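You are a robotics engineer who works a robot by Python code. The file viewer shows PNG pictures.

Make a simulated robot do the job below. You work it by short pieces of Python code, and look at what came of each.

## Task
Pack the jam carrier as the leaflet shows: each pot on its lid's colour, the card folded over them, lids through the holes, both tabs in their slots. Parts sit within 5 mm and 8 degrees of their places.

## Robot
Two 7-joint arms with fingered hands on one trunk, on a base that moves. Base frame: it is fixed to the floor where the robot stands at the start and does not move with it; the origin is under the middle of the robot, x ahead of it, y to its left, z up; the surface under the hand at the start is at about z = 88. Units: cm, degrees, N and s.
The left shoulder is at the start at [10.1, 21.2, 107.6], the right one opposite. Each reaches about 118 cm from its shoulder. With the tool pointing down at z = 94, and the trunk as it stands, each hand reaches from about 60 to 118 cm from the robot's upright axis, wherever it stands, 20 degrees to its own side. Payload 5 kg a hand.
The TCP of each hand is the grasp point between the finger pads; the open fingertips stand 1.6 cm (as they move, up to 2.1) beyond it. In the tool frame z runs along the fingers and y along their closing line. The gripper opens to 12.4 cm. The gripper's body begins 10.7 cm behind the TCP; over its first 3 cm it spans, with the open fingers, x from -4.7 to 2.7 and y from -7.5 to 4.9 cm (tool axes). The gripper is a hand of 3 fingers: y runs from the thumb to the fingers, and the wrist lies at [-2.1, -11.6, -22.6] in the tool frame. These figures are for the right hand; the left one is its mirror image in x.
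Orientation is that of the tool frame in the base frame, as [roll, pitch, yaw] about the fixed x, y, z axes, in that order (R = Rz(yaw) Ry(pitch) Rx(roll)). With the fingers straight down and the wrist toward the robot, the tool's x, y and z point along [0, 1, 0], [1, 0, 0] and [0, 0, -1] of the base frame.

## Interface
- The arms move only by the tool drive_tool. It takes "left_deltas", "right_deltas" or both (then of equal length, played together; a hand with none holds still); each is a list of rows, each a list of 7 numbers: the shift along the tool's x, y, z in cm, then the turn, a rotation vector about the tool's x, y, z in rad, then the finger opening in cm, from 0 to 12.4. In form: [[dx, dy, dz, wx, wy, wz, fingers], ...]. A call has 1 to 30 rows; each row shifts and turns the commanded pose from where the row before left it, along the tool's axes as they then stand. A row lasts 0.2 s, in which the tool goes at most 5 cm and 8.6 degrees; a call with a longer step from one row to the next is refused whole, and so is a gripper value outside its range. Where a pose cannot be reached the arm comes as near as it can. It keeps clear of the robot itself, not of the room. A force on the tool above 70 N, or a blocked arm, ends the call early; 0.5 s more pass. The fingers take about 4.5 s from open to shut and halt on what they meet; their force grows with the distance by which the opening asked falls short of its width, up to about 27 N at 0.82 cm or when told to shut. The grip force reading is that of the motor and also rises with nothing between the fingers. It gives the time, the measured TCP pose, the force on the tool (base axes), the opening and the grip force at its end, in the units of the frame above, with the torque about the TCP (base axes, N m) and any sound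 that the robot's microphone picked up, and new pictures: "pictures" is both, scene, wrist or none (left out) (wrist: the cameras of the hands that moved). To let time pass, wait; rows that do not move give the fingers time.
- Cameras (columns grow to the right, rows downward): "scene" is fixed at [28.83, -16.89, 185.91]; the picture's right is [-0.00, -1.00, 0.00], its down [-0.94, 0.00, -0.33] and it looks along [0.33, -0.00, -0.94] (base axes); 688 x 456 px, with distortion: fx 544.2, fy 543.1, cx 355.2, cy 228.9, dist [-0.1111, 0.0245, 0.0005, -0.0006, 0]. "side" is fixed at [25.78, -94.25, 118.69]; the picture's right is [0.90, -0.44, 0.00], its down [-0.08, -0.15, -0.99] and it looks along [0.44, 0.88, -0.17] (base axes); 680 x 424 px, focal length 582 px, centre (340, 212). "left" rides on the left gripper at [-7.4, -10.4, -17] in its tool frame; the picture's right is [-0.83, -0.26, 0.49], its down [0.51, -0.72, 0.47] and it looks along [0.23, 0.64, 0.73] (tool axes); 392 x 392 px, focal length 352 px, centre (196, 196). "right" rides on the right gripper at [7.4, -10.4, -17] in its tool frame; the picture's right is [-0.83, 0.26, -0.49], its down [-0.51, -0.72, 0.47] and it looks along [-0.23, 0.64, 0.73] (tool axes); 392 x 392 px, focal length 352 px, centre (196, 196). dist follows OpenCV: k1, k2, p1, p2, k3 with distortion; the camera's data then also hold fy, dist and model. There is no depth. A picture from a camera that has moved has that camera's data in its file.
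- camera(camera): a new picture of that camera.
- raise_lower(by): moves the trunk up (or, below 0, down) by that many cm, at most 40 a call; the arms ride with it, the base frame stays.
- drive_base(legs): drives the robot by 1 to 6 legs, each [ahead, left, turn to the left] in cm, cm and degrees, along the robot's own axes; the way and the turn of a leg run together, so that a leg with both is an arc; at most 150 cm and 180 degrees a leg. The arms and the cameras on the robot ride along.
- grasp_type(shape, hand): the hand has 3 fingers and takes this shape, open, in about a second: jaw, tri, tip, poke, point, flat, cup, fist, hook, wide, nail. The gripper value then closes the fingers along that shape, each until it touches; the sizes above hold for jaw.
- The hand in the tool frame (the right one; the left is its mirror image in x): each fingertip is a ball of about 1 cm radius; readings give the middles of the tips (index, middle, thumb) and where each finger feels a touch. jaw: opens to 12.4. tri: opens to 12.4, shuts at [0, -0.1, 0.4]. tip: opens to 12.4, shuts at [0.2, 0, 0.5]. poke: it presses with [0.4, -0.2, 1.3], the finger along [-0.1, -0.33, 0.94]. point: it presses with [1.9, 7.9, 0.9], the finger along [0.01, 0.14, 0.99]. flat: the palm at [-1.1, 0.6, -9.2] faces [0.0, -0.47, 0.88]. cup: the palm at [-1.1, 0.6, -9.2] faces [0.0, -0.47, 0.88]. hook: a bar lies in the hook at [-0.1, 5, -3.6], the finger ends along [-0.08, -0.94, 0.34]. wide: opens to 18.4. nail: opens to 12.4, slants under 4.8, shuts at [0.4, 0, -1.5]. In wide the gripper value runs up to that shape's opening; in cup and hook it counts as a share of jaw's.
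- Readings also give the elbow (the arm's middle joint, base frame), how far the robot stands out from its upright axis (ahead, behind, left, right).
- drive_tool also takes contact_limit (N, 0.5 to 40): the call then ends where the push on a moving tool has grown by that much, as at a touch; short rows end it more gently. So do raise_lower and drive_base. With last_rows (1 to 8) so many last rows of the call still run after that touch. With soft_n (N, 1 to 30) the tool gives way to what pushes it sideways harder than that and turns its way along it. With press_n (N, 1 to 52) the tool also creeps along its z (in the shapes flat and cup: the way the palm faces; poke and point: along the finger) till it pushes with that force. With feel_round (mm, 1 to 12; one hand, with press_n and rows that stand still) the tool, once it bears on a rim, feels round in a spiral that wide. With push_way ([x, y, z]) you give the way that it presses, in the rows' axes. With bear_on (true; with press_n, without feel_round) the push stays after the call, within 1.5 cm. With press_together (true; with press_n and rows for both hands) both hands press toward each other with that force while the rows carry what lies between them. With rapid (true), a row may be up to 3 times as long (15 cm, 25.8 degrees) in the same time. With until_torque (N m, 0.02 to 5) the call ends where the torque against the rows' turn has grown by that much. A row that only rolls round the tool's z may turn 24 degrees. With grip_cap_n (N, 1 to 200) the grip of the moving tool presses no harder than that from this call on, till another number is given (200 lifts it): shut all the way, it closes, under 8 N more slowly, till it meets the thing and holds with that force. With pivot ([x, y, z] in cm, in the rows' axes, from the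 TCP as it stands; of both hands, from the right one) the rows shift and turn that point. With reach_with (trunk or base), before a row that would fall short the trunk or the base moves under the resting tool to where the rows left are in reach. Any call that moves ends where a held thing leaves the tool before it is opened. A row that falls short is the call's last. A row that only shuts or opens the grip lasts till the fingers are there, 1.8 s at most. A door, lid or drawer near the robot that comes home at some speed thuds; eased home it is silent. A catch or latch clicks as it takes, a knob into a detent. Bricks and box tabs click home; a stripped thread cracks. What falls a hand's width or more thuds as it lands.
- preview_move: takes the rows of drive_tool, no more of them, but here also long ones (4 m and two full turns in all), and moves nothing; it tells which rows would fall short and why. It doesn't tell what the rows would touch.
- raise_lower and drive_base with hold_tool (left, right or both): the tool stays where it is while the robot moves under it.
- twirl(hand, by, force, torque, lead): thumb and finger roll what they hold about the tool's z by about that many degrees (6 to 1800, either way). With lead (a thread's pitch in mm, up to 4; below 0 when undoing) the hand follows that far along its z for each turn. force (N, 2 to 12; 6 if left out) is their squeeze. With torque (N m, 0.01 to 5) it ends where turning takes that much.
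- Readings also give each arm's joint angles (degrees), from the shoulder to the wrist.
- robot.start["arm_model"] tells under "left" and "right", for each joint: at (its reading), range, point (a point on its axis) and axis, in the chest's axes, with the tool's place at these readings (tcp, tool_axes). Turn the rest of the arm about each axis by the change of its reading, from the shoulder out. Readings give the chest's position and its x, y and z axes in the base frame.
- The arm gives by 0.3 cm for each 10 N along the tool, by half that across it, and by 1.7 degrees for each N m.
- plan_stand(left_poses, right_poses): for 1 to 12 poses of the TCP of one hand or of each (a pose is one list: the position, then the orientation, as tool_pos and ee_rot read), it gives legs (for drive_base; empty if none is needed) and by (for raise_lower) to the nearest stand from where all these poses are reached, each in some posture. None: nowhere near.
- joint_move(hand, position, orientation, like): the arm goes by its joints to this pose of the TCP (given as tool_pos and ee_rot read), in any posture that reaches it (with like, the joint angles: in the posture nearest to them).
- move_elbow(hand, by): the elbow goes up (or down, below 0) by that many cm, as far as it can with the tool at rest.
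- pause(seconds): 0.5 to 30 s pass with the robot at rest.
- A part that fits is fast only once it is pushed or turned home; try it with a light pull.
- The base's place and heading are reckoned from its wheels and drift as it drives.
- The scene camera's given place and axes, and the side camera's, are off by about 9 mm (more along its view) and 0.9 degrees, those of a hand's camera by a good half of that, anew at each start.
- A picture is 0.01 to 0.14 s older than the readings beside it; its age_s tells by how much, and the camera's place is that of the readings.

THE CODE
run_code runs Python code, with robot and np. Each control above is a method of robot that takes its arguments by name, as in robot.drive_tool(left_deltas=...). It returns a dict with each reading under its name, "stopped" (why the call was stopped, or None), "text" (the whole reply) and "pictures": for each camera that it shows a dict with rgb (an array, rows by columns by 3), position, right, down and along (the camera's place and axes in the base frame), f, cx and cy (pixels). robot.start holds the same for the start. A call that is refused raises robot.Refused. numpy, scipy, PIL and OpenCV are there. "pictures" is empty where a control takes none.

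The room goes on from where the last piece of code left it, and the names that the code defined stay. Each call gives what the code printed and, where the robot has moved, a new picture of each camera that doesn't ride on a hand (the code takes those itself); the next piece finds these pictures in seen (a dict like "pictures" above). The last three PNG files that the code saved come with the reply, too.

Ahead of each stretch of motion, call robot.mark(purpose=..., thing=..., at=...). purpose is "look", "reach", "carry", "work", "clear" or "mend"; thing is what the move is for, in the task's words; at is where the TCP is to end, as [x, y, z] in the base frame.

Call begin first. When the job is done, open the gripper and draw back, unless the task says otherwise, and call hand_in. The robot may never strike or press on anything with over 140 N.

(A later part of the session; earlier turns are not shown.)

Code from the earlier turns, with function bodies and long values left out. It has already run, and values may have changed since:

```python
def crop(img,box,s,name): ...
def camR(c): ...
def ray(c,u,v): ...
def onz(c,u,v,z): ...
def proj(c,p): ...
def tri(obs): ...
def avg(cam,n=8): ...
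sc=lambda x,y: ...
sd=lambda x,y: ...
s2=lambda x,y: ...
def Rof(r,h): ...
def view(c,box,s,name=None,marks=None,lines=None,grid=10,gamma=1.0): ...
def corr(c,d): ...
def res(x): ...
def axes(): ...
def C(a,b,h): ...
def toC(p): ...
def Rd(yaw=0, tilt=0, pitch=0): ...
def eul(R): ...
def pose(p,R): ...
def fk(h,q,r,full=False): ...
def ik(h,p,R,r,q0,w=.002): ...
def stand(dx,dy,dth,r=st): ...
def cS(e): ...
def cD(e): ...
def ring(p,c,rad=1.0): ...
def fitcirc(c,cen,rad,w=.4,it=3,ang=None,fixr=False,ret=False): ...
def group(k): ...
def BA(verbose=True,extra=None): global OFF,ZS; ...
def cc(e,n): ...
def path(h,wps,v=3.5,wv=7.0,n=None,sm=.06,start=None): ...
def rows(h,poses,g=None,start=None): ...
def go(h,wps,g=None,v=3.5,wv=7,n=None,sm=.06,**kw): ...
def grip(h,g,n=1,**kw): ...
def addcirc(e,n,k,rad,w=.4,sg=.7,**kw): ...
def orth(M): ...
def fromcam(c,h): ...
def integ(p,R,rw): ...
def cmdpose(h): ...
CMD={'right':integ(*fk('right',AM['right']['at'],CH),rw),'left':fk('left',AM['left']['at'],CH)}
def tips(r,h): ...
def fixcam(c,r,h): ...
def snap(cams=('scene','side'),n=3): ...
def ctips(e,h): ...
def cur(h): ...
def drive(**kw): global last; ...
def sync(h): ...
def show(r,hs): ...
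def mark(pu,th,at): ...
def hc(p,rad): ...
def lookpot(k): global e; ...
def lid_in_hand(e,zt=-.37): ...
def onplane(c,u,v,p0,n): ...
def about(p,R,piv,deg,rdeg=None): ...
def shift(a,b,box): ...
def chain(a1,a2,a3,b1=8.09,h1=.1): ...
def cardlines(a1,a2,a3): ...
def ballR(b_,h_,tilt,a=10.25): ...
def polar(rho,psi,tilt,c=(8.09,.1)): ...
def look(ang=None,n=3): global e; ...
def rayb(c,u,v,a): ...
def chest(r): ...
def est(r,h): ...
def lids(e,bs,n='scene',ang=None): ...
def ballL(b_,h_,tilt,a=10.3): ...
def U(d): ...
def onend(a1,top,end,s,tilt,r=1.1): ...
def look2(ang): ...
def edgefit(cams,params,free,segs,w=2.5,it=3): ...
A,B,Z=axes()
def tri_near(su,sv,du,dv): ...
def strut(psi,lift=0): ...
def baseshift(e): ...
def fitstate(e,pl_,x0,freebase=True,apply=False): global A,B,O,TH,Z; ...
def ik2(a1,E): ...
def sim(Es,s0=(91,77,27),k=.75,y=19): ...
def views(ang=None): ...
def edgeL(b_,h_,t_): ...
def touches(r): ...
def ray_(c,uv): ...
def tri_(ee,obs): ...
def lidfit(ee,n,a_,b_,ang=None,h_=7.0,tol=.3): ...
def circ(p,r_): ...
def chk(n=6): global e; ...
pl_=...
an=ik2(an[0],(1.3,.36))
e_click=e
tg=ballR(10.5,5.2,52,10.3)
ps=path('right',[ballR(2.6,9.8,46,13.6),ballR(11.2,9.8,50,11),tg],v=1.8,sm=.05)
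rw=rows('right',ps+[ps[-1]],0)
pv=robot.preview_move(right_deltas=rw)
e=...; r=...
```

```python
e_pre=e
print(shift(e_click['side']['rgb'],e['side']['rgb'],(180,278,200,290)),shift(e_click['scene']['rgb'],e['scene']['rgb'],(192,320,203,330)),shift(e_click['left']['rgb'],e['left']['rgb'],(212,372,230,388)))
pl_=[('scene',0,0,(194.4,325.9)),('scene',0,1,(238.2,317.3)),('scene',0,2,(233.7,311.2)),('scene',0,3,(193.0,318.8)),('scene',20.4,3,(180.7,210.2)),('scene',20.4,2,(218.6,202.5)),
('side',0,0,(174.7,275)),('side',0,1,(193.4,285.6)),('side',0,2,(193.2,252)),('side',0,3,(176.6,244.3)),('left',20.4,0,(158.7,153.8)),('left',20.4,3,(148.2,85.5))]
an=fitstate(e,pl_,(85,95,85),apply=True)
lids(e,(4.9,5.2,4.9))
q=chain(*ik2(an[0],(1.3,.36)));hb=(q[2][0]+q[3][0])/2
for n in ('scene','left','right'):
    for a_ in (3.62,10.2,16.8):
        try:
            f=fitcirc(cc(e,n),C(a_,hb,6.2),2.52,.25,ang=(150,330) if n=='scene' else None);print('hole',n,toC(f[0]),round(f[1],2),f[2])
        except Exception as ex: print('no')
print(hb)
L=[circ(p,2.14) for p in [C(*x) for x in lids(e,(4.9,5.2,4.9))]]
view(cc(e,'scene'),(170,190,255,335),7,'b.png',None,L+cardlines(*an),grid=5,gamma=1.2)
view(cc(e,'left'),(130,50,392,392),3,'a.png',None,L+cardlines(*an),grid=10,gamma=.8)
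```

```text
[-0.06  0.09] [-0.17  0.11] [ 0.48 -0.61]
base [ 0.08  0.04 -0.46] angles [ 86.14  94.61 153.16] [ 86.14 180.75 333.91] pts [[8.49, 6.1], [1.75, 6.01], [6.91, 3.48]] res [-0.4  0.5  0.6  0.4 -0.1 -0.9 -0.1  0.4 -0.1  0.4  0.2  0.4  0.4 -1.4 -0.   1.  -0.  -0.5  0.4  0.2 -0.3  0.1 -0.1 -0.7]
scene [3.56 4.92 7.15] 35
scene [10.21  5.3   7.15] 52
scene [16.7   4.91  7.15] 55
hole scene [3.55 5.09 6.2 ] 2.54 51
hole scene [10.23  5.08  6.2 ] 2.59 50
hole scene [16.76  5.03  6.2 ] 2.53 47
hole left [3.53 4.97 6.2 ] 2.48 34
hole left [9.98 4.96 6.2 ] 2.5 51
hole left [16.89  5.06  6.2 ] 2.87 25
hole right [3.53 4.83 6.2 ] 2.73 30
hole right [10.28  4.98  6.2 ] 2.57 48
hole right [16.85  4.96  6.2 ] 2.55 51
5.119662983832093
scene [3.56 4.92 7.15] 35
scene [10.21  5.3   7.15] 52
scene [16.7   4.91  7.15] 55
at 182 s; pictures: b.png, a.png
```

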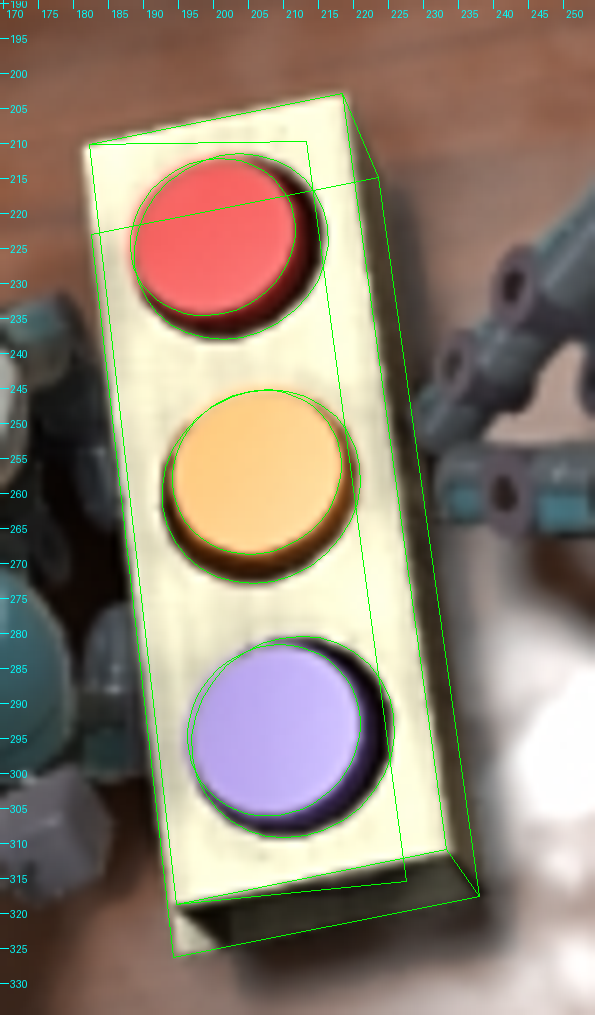

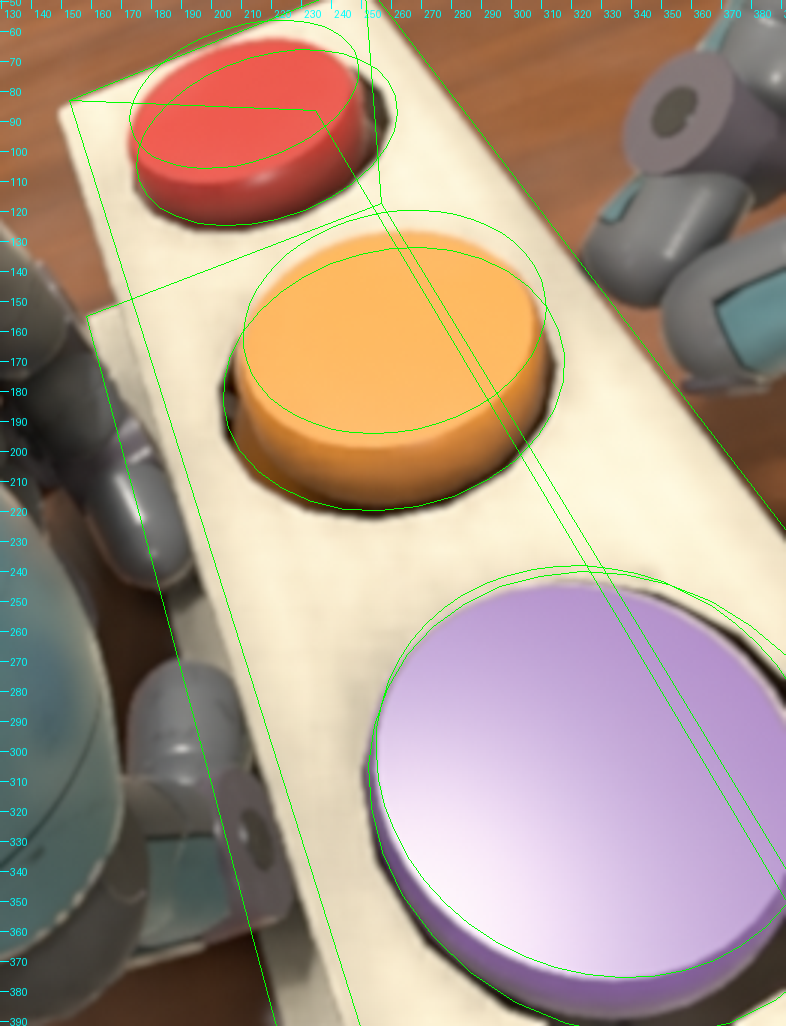

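```python
CMD['right']=cmdpose('right')[:2]
p,R=CMD['right'];print(toC(p+R@[.05,0,.45]))
tg=p-1.25*B-.3*Z
mark('mend','carrier wall, to square the box and re-centre the orange pot',tg)
ps=path('right',[(p-.4*B-.3*Z,R),(tg,R)],n=9);ps+=[ps[-1]]*3
r=drive(right_deltas=rows('right',ps,0));touches(r)
e=snap(('scene','side','left','right'),8)
print(shift(e_pre['side']['rgb'],e['side']['rgb'],(180,278,200,290)),shift(e_pre['scene']['rgb'],e['scene']['rgb'],(190,308,232,318)))
view(cc(e,'left'),(130,50,392,392),3,'a.png',None,None,grid=10,gamma=.8)
view(cc(e,'scene'),(165,190,250,335),7,'b.png',None,None,grid=5,gamma=1.0)
view(cc(e,'side'),(165,232,215,292),16,'c.png',None,None,grid=5,gamma=.6)
lids(e,(4.7,4.7,4.7))
```

```text
[10.35 10.28  5.23]
t 185.0 stopped: None {'left_mean force': [-1.67, 6.94, -0.05], 'left_touch': [[-1.08, 1.86, -0.92], None, [-1.24, -1.75, -1.03]], 'right_mean force': [2.79, -9.83, 2.35], 'right_touch': [[0.57, 0.82, 1.41], None, None]}
  right [57.28  3.98 93.25] card [10.49  9.8   5.2 ] lag [ 0.2  -0.35  0.03] [180.  -51.7 101.4] F [2.5, -8.8, 1.0] T [-0.04, -0.02, -0.1] w 0.0 2.9 [[0.38, 0.58, 0.53], [-1.22, -0.38, -6.39], [-0.04, -1.11, 0.23]] [0.1, 126.4, 20.4, 126.6, 139.2, 4.7, 29.8]
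left touch [array([12.09,  0.76,  1.09]), array([8.48, 0.95, 1.24])] tips [array([12.2 ,  0.05,  1.56]), array([ 8.17, -0.01,  1.49])]
right touch [array([11.3 ,  8.34,  4.78])] tips [array([11.07,  9.15,  5.17]), array([9.38, 9.65, 5.03])]
[-0.34 -0.44] [-1.24 -0.  ]
scene [3.6  4.68 7.15] 46
scene [10.3   4.88  7.15] 38
scene [16.77  4.38  7.15] 56
at 185 s; pictures: scene, side, a.png, b.png, c.png
```

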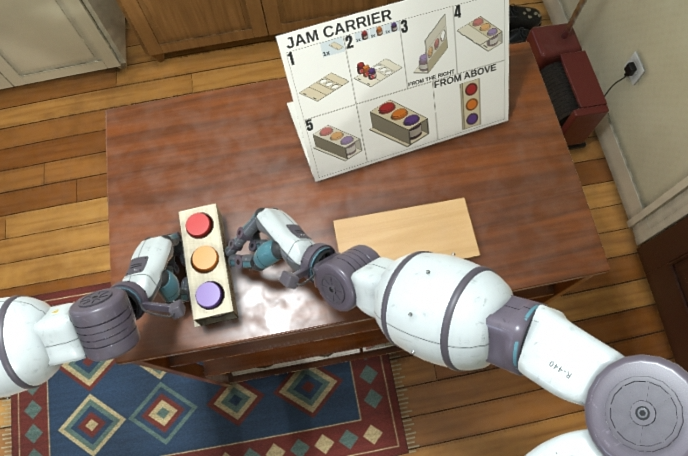

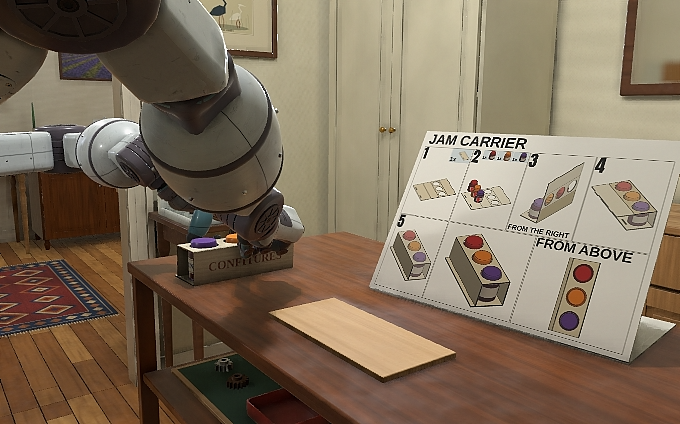

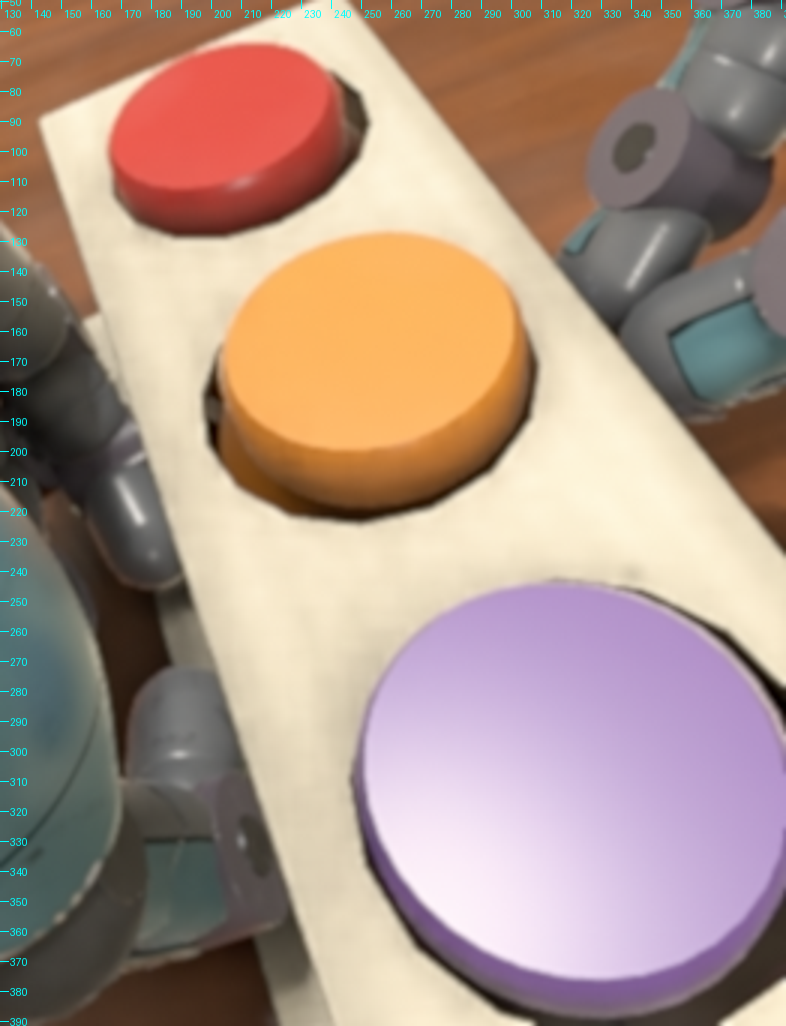

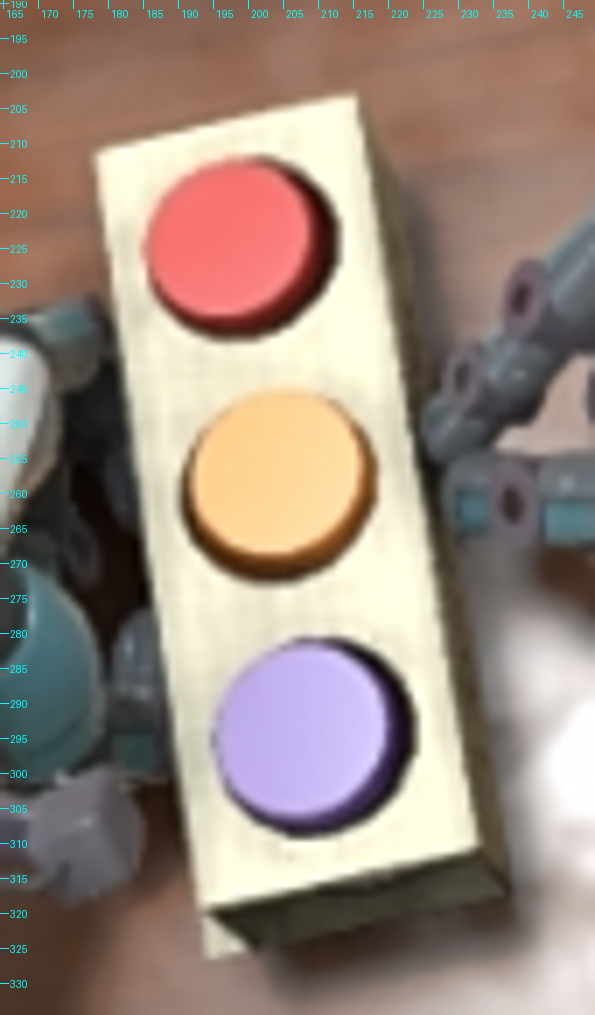

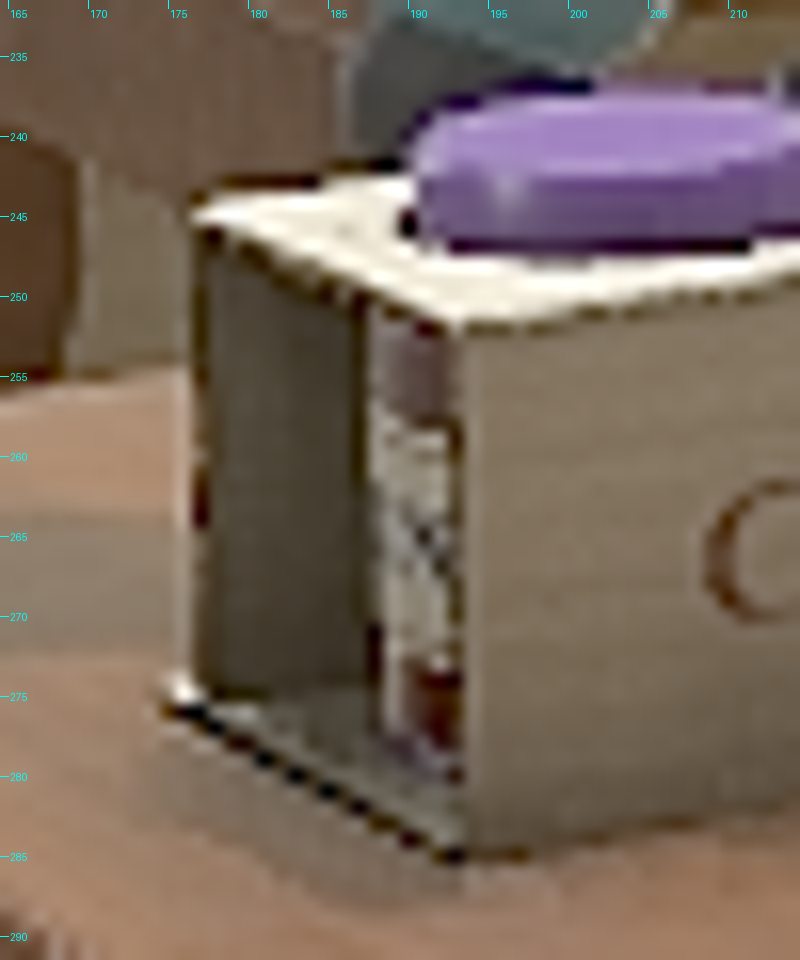

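```python
tg=ballR(8.55,7.52,52,9.4)
mark('mend','orange pot, back onto the middle of its spot',tg[0])
ps=path('right',[ballR(10.5,5.2,52,10.2),ballR(10.4,8.0,52,9.7),tg],v=.9,sm=.05)
for p,R in ps: print(toC(p+R@[.05,0,.45]),end=' ')
rw=rows('right',ps+[ps[-1]],0)
pv=robot.preview_move(right_deltas=rw);print(pv['text'][:100])
def meas():
    global e
    e=snap(('scene','side','left','right'),8)
    ls=lids(e,(4.75,4.9,4.55));hs=[]
    for l in ls:
        f=fitcirc(cc(e,'scene'),C(l[0],l[1]+.05,6.2),2.54,.3,ang=(140,330),fixr=True);hs.append(toC(f[0]));print(' hole',toC(f[0]),f[2],'lid-hole',(l-toC(f[0]))[:2].round(2))
    view(cc(e,'left'),(130,50,392,392),3,'a.png',None,None,grid=10,gamma=.9)
    view(cc(e,'right'),(60,130,292,392),3.6,'b.png',None,None,grid=10,gamma=.9)
    view(cc(e,'scene'),(165,190,250,335),7,'c.png',None,[circ(C(*l),2.14) for l in ls],grid=5,gamma=1.0)
    return ls,hs
if pv['text'].startswith('every'):
    r=drive(right_deltas=rw);touches(r);m0=meas();e_n0=e
```

```text
[10.33  9.3   4.98] [10.26  9.91  5.1 ] [10.17 10.43  5.4 ] [10.04 10.47  6.08] [ 9.91 10.44  6.81] [ 9.78 10.41  7.53] [ 9.66 10.1   7.89] [9.54 9.41 7.74] [9.44 8.82 7.59] [9.4  8.55 7.52] every row is in reach
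right fingertips at the last pose, as now bent (base frame): [[56.5, 5.3, 95.8
t 187.4 stopped: None {'left_touch': [[-1.27, 1.99, -1.23], None, None]}
  right [56.06  4.58 95.8 ] card [9.41 8.98 7.75] lag [ 0.02 -0.04 -0.01] [180.  -52.2 101.4] F [-0.4, 0.6, 0.0] T [-0.01, 0.01, 0.01] w 0.0 2.7 [[0.31, 0.6, 0.54], [-1.22, -0.38, -6.39], [-0.04, -1.11, 0.23]] [4.3, 127.4, 19.0, 128.4, 139.8, 4.4, 32.1]
left touch [array([12.1 ,  1.02,  1.43])] tips [array([12.07,  0.21,  1.54]), array([8.04, 0.12, 1.48])]
right touch [] tips [array([10.01,  8.36,  7.67]), array([8.3 , 8.82, 7.58])]
scene [3.58 4.84 7.15] 42
scene [10.23  5.14  7.15] 53
scene [16.72  4.68  7.15] 50
 hole [3.56 4.99 6.2 ] 48 lid-hole [ 0.02 -0.15]
 hole [10.19  4.94  6.2 ] 38 lid-hole [0.04 0.2 ]
 hole [16.74  4.8   6.2 ] 48 lid-hole [-0.02 -0.13]
at 187 s; pictures: scene, side, a.png, b.png, c.png
```

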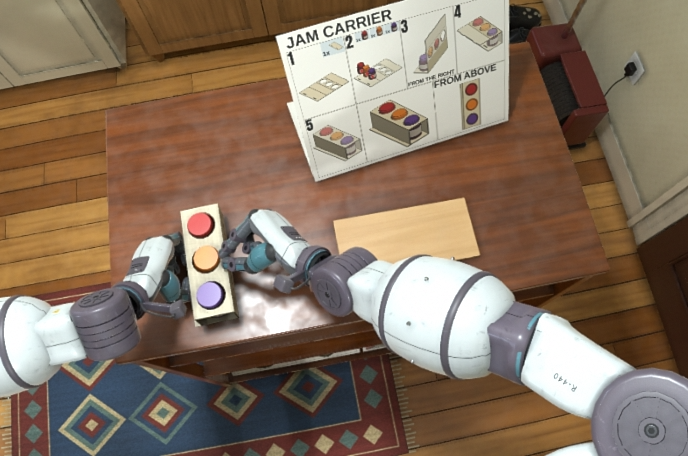

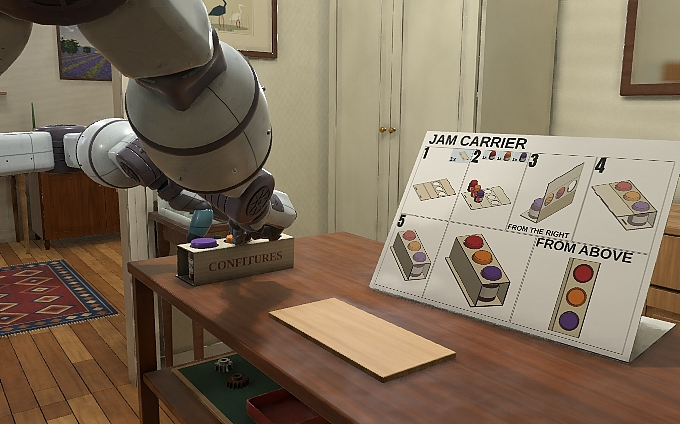

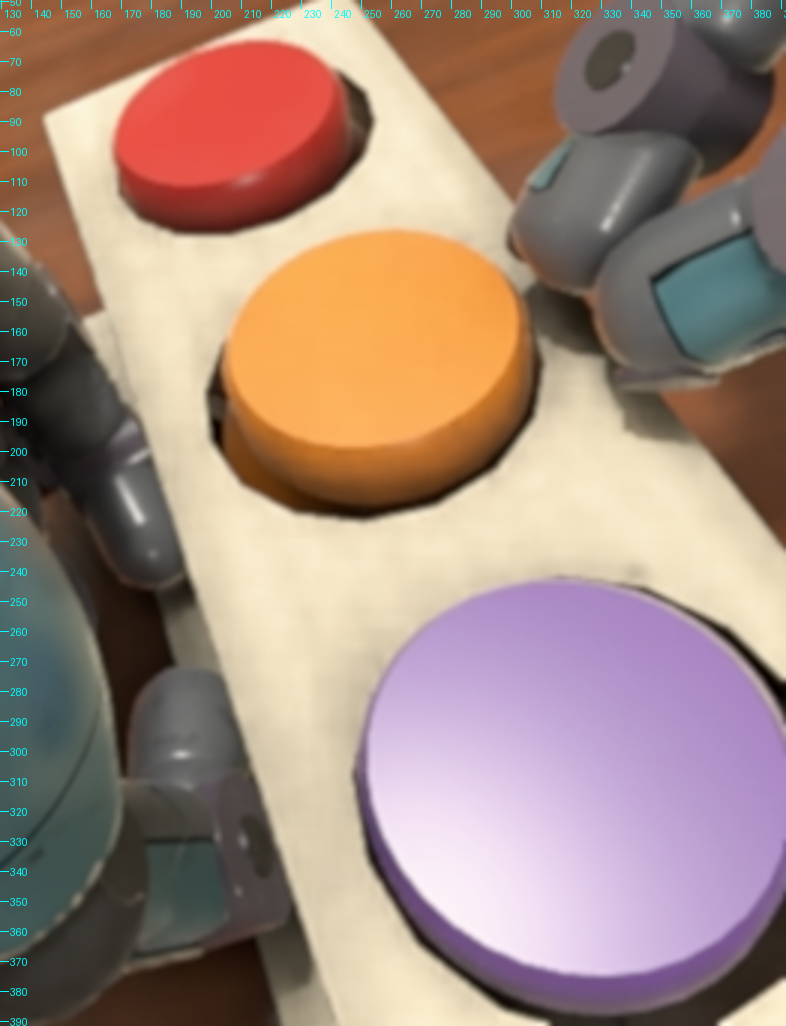

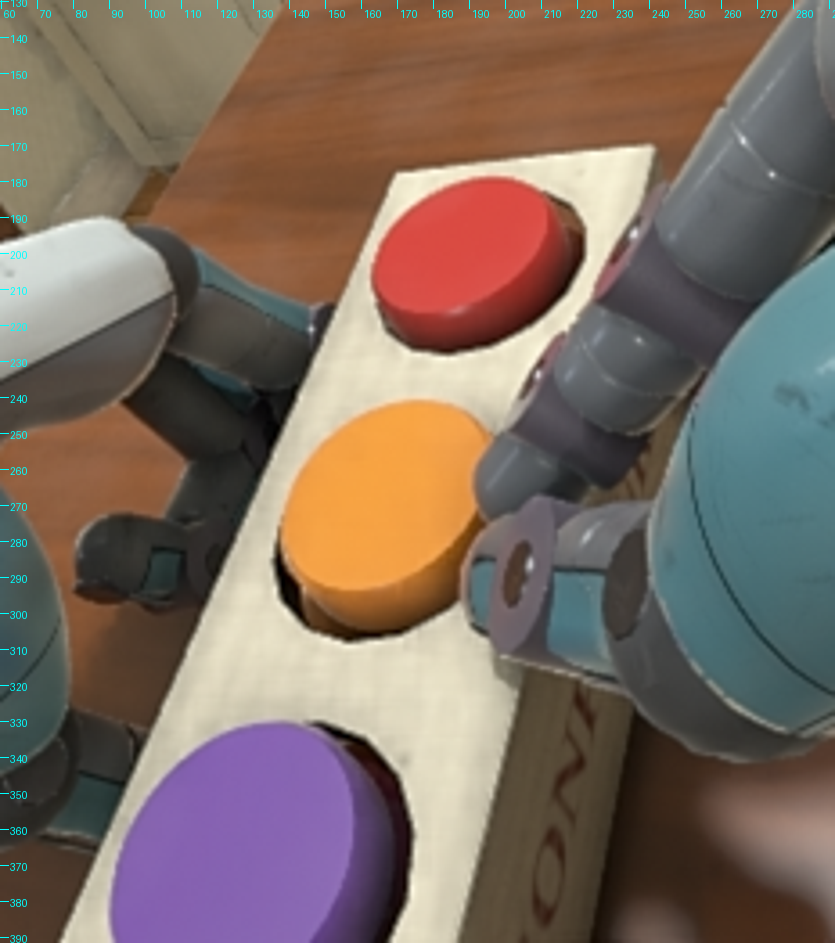

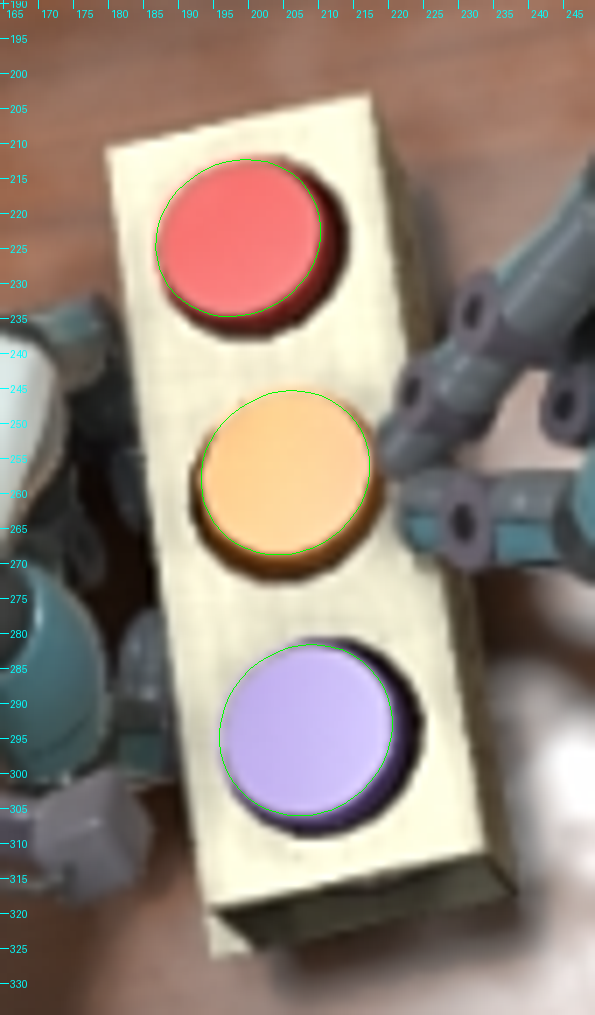

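```python
tg=ballR(7.7,7.5,52,9.4)
mark('mend','orange pot, back onto the middle of its spot',tg[0])
ps=path('right',[tg],n=8);ps+=[ps[-1]]*2
r=drive(right_deltas=rows('right',ps,0));touches(r);m1=meas();e_n1=e
```

```text
resync right [ 0.04 -0.06 -0.03]
t 189.7 stopped: None {'left_mean force': [0.27, 1.42, 1.12], 'left_touch': [[-1.29, 2.09, -1.12], None, None], 'right_mean force': [0.48, -1.22, 2.43]}
  right [55.9   5.42 95.88] card [9.42 8.12 7.83] lag [-0.02  0.03  0.12] [179.8 -52.2 101.5] F [1.1, -1.6, 2.2] T [0.01, -0.02, 0.01] w 0.0 2.8 [[0.42, 0.55, 0.51], [-1.22, -0.38, -6.39], [-0.04, -1.11, 0.23]] [4.0, 128.9, 19.2, 128.7, 140.3, 5.8, 32.6]
left touch [array([12.19,  1.09,  1.34])] tips [array([12.07,  0.23,  1.56]), array([8.04, 0.15, 1.49])]
right touch [] tips [array([9.97, 7.46, 7.85]), array([8.31, 7.96, 7.65])]
scene [3.56 4.84 7.15] 48
scene [10.19  4.65  7.15] 44
scene [16.72  4.68  7.15] 50
 hole [3.55 4.99 6.2 ] 47 lid-hole [ 0.01 -0.15]
 hole [10.17  4.89  6.2 ] 32 lid-hole [ 0.02 -0.25]
 hole [16.74  4.81  6.2 ] 48 lid-hole [-0.02 -0.13]
at 190 s; pictures: scene, side, a.png, b.png, c.png
```

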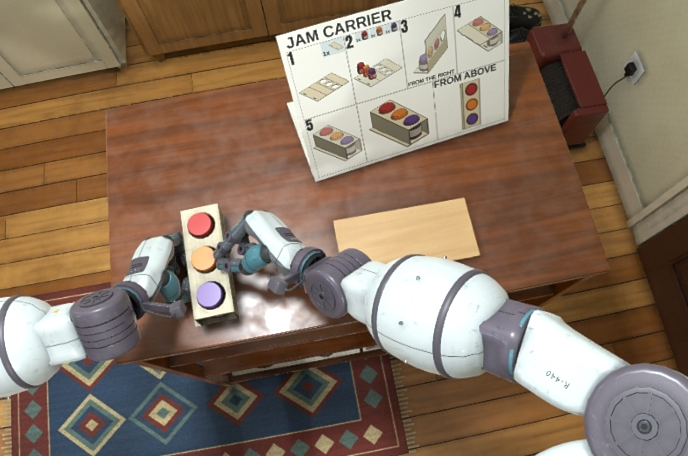

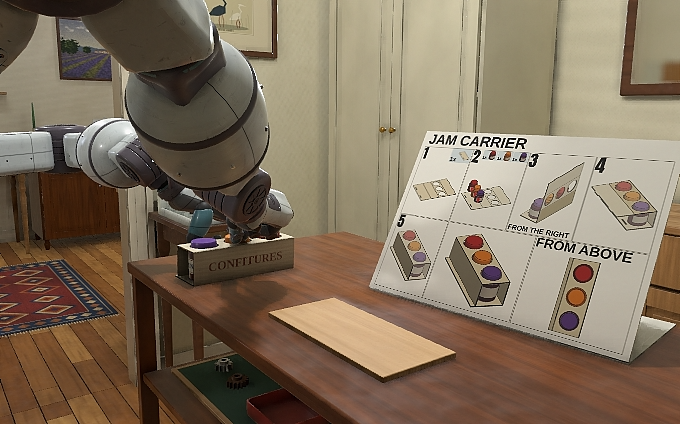

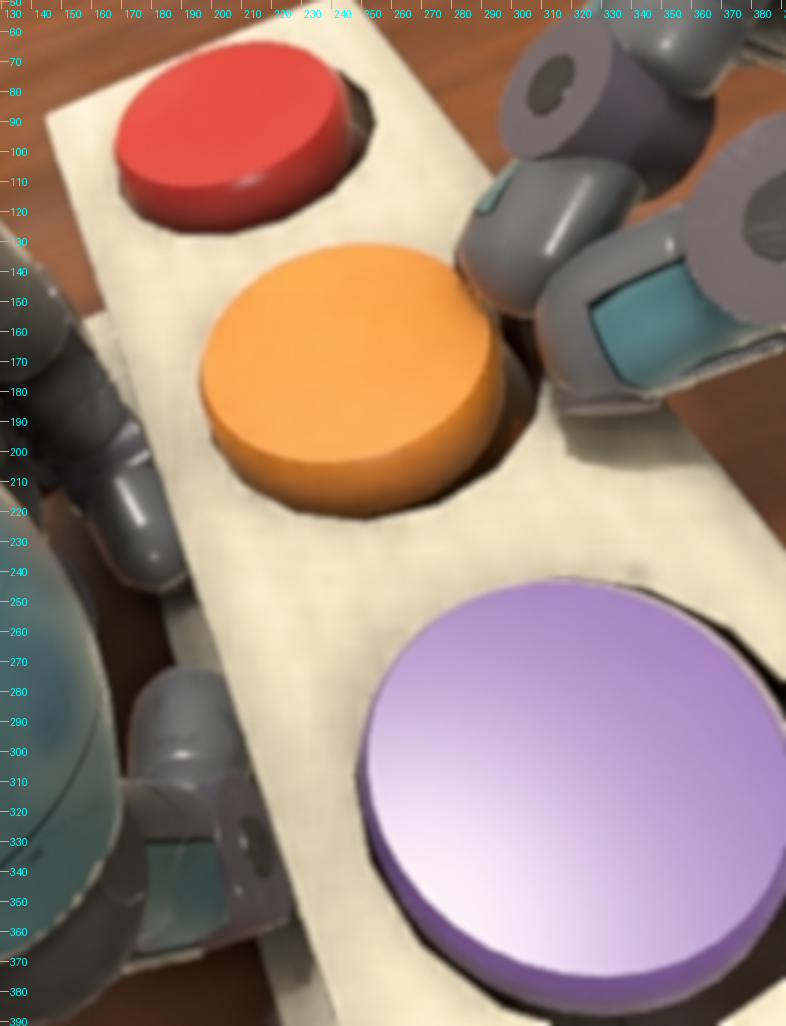

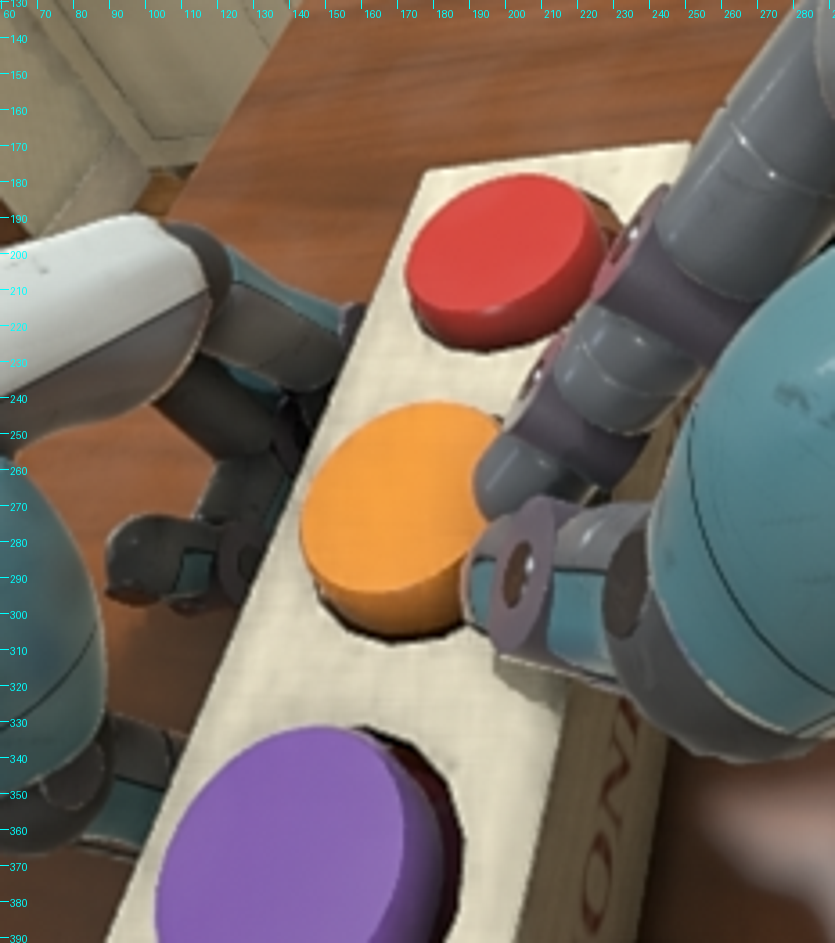

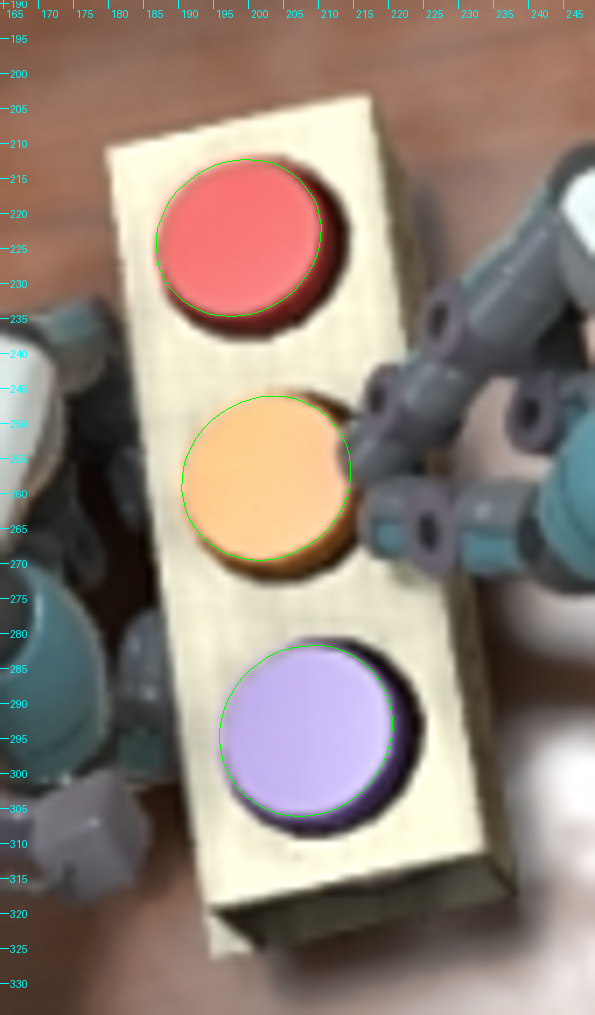

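```python
tR=ballR(19,19,50,8);tL=ballL(-10,13,-22,9)
mark('clear','jam carrier',tR[0])
pR=path('right',[ballR(9.2,10,52,9.4),tR],n=14,sm=.05)
pL=path('left',[ballL(-2.3,2.8,-15,10.1),tL],n=14,sm=.05)
rr=rows('right',pR+[pR[-1]]*2,[0,0,0]+[7]*20);rl=rows('left',pL+[pL[-1]]*2,[2,2,2]+[8]*20)
pv=robot.preview_move(left_deltas=rl,right_deltas=rr);print(pv['text'][:300])
if pv['text'].startswith('every'):
    r=drive(left_deltas=rl,right_deltas=rr);touches(r);m2=meas()
    view(cc(e,'left'),(130,50,392,392),3,'a.png',None,None,grid=10,gamma=.8)
    view(cc(e,'side'),(165,215,305,295),8,'b.png',None,None,grid=5,gamma=.7)
```

```text
every row is in reach
left fingertips at the last pose, as now bent (base frame): [[54.0, 23.3, 101.1], [50.9, 26.0, 104.3], [49.9, 22.7, 101.1]]
right fingertips at the last pose, as now bent (base frame): [[57.2, -5.2, 107.3], [57.4, -11.6, 110.5], [55.6, -5.9, 107.1]]
  resync right [-0.03 -0.02  0.1 ]
t 193.0 stopped: None {'left_mean force': [-0.26, 0.08, -0.11], 'right_mean force': [-0.37, -0.32, -0.12]}
  left [52.13 22.92 99.59] card [ 9.1  -9.78 11.54] lag [0.09 0.06 0.05] [179.8  21.7 101.3] F [0.5, 0.7, -0.1] T [0.04, 0.02, 0.01] w 8.18 0.0 [[0.01, 4.99, 0.52], [1.29, -0.53, -5.75], [-0.08, -5.07, 0.5]] [133.1, 54.4, -79.8, 129.6, 69.3, -73.2, 87.6]
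  right [ 56.73  -6.01 107.31] card [ 8.02 19.49 19.26] lag [ 0.06 -0.09 -0.09] [179.7 -49.9 101.2] F [1.1, -0.8, -0.5] T [-0.02, -0.01, 0.02] w 7.08 0.1 [[0.02, 4.5, 0.47], [-1.27, -0.38, -5.6], [-0.07, -4.58, 0.44]] [27.7, 115.2, 11.8, 123.2, 138.3, -21.5, 32.8]
left touch [] tips [array([14.09, -9.62, 11.07]), array([ 4.03, -9.51, 11.09])]
right touch [] tips [array([12.52, 19.13, 18.98]), array([ 3.44, 19.18, 18.91])]
scene [3.56 4.84 7.15] 47
scene [10.19  4.69  7.15] 50
scene [16.72  4.69  7.15] 49
 hole [3.55 4.99 6.2 ] 47 lid-hole [ 0.01 -0.15]
 hole [10.16  4.91  6.2 ] 49 lid-hole [ 0.02 -0.22]
 hole [16.74  4.8   6.2 ] 48 lid-hole [-0.02 -0.12]
at 193 s; pictures: scene, side, c.png, a.png, b.png
```

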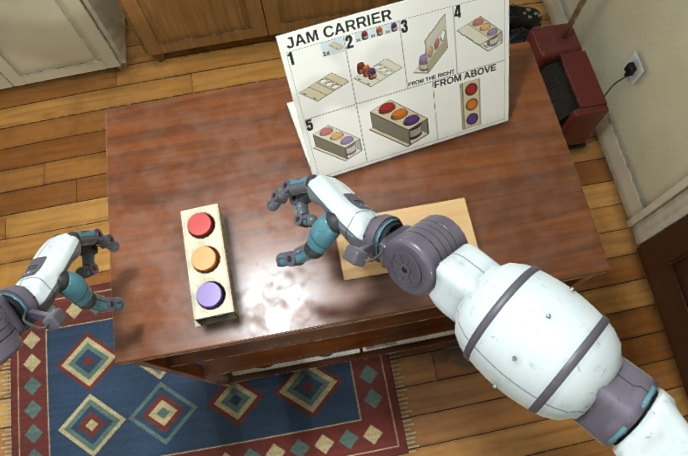

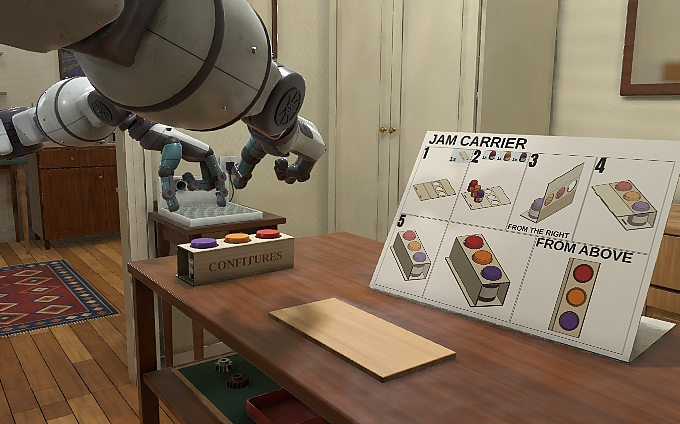

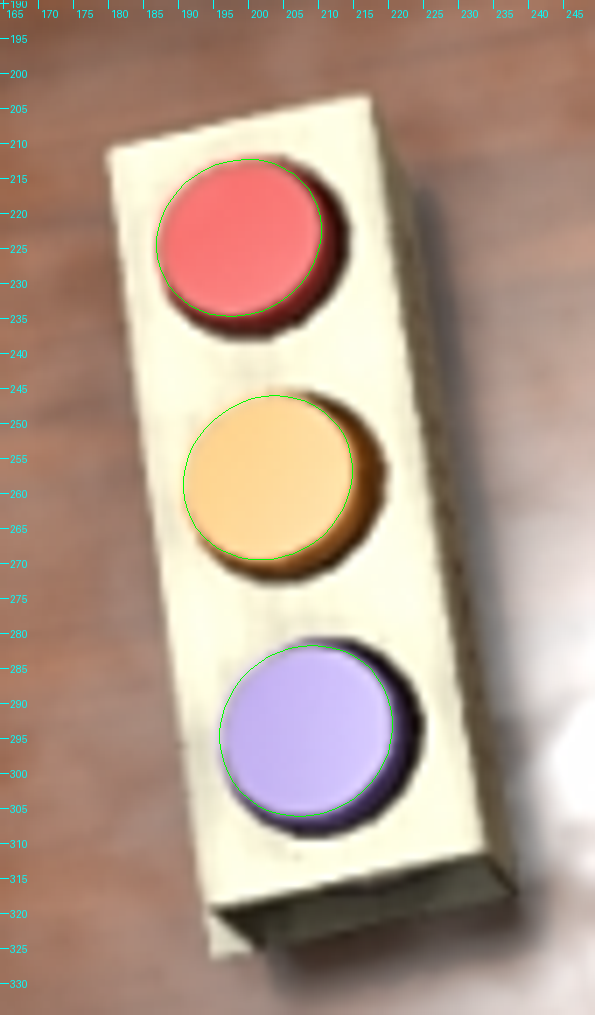

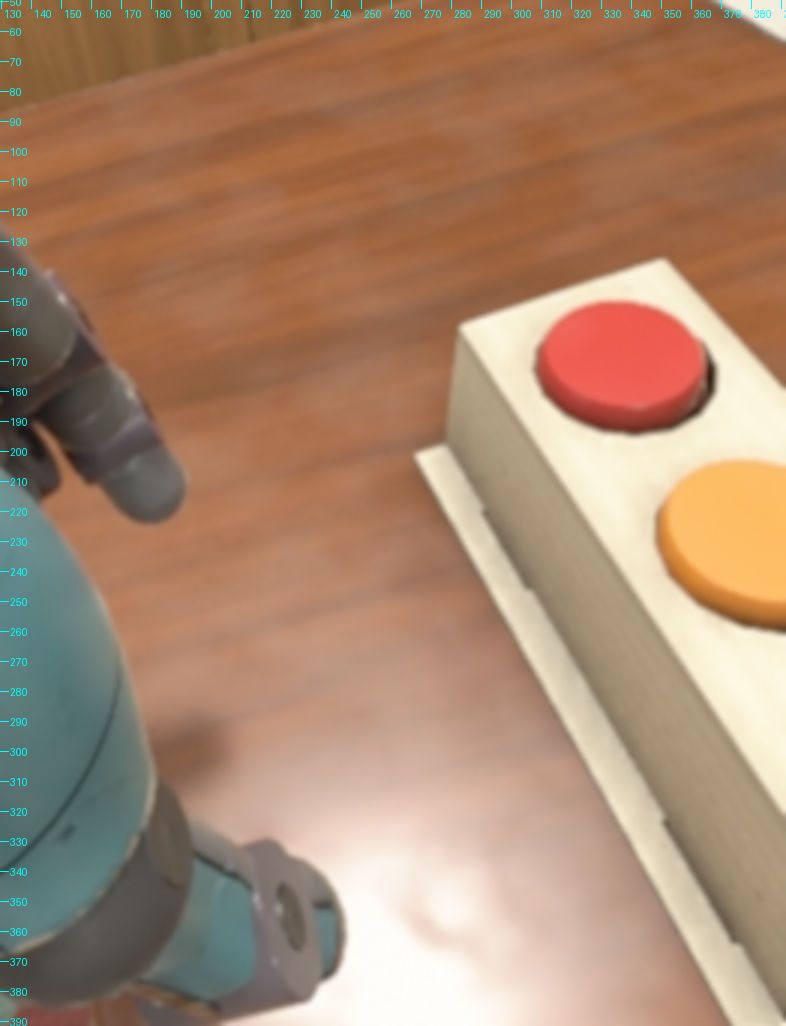

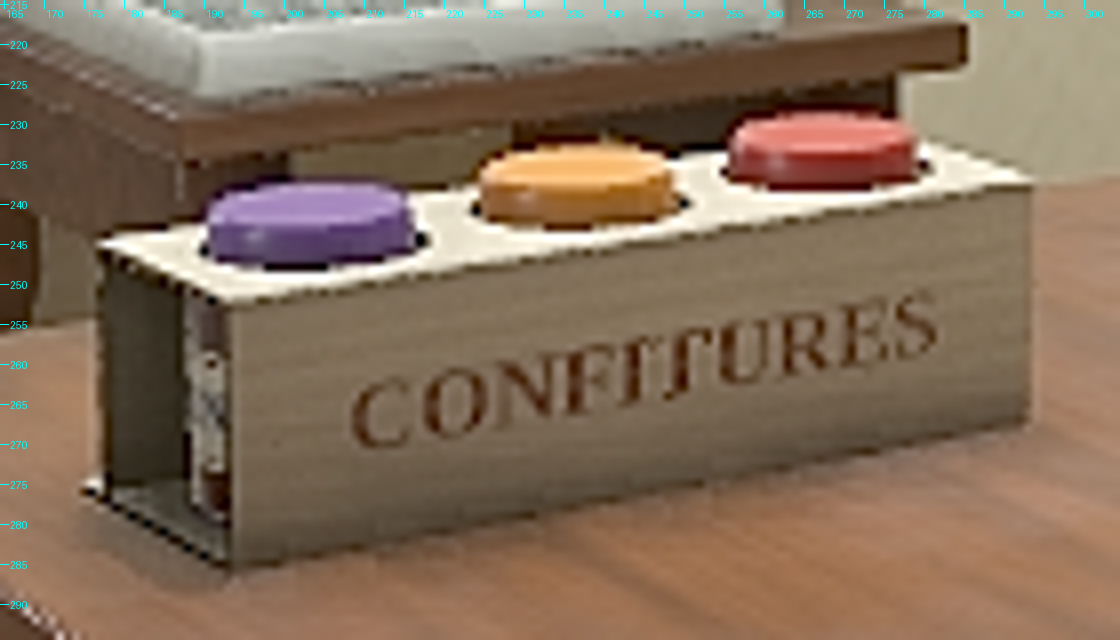

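```python
pl_=[('scene',0,0,(194.2,326.1)),('scene',0,1,(238.0,317.2)),('scene',0,2,(233.6,311.0)),('scene',0,3,(193.0,319.0)),('scene',20.4,3,(179.2,210.4)),('scene',20.4,2,(217.0,202.5)),('scene',0,4,(201.3,324.6)),
('side',0,0,(174.6,275)),('side',0,1,(193.2,285.4)),('side',0,2,(193.0,252)),('side',0,3,(176.5,244.4)),('side',0,4,(177.2,275.6)),('side',20.4,1,(292.6,267.3)),('side',20.4,2,(293.5,236.8)),
('left',20.4,0,(267.5,201)),('left',20.4,3,(282.8,157.7)),('left',20.4,2,(351,135.5)),('left',20.4,4,(278,197))]
an=fitstate(e,pl_,(86,94,86),apply=True)
for l,a_ in zip(lids(e,(4.9,4.8,4.9)),(3.62,10.2,16.8)): print('off its spot, mm:',round(10*np.hypot(l[0]-a_,l[1]-4.68),1))
view(cc(e,'left'),(250,120,392,392),4,'a.png',None,None,grid=10,gamma=.9)
view(cc(e,'scene'),(270,0,520,190),5,'b.png',None,None,grid=0)
```

```text
base [-0.07 -0.05  0.79] angles [86.75 93.56 87.65] [ 86.75 180.31 267.96] pts [[8.43, 6.1], [1.68, 6.06], [1.48, 0.32]] res [-0.5  0.9  0.3  0.3 -1.4 -0.8  1.1  0.1  0.9  0.6 -1.   0.8 -0.2  0.6 -0.3 -1.4  0.6  1.2  0.3 -0.9  0.5 -0.4  0.5 -0.5  0.3 -0.1  0.3 -0.7  0.1  0.2  0.6
 -0.3  0.6 -0.2  0.8 -0.1]
scene [3.56 4.95 7.15] 45
scene [10.19  4.88  7.15] 49
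scene [16.72  4.97  7.15] 52
off its spot, mm: 2.7
off its spot, mm: 2.0
off its spot, mm: 3.0
at 193 s; pictures: a.png, b.png
```

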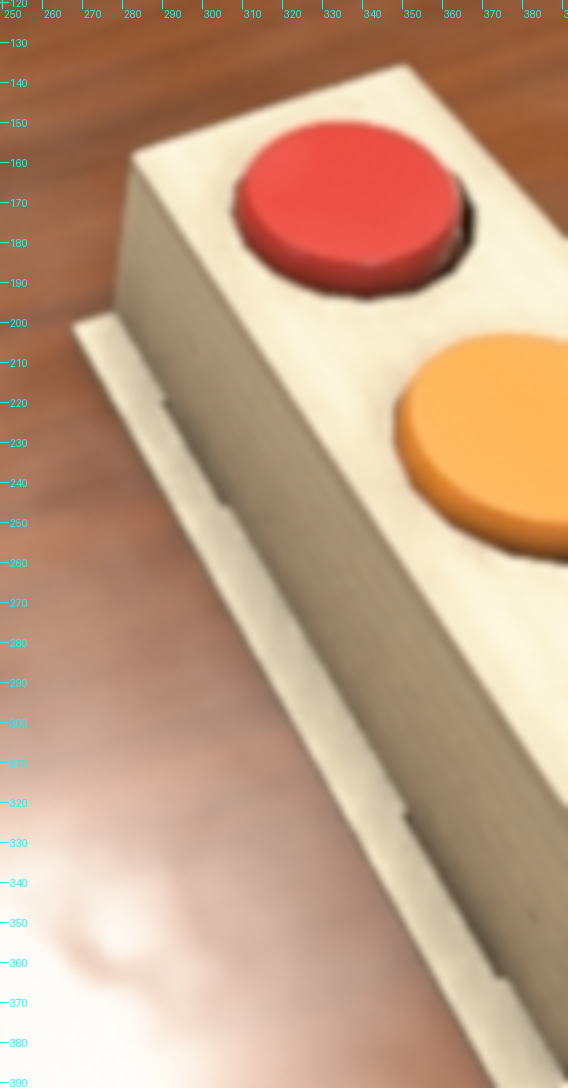

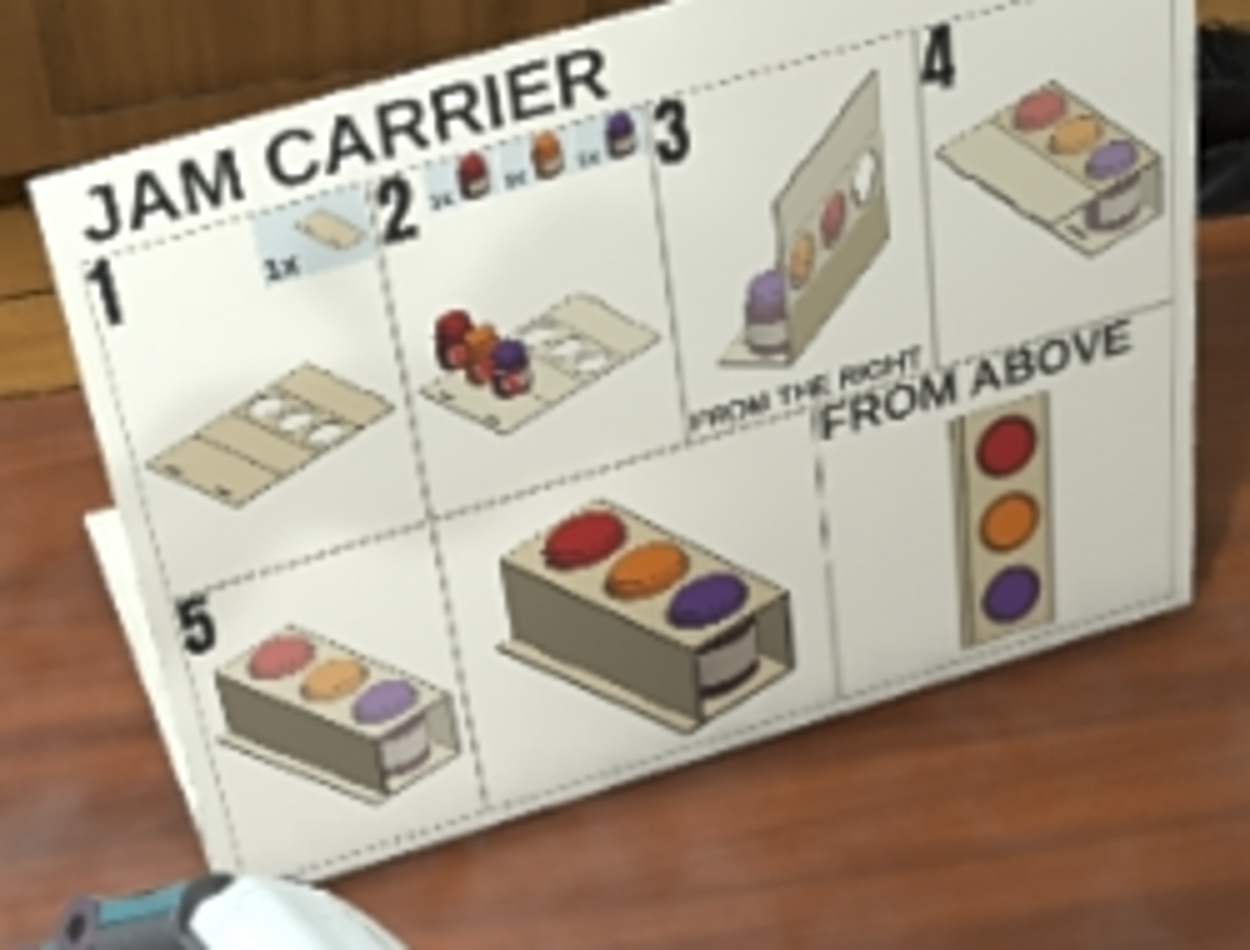

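Request:
hand_in()

```text
Handed in.
```

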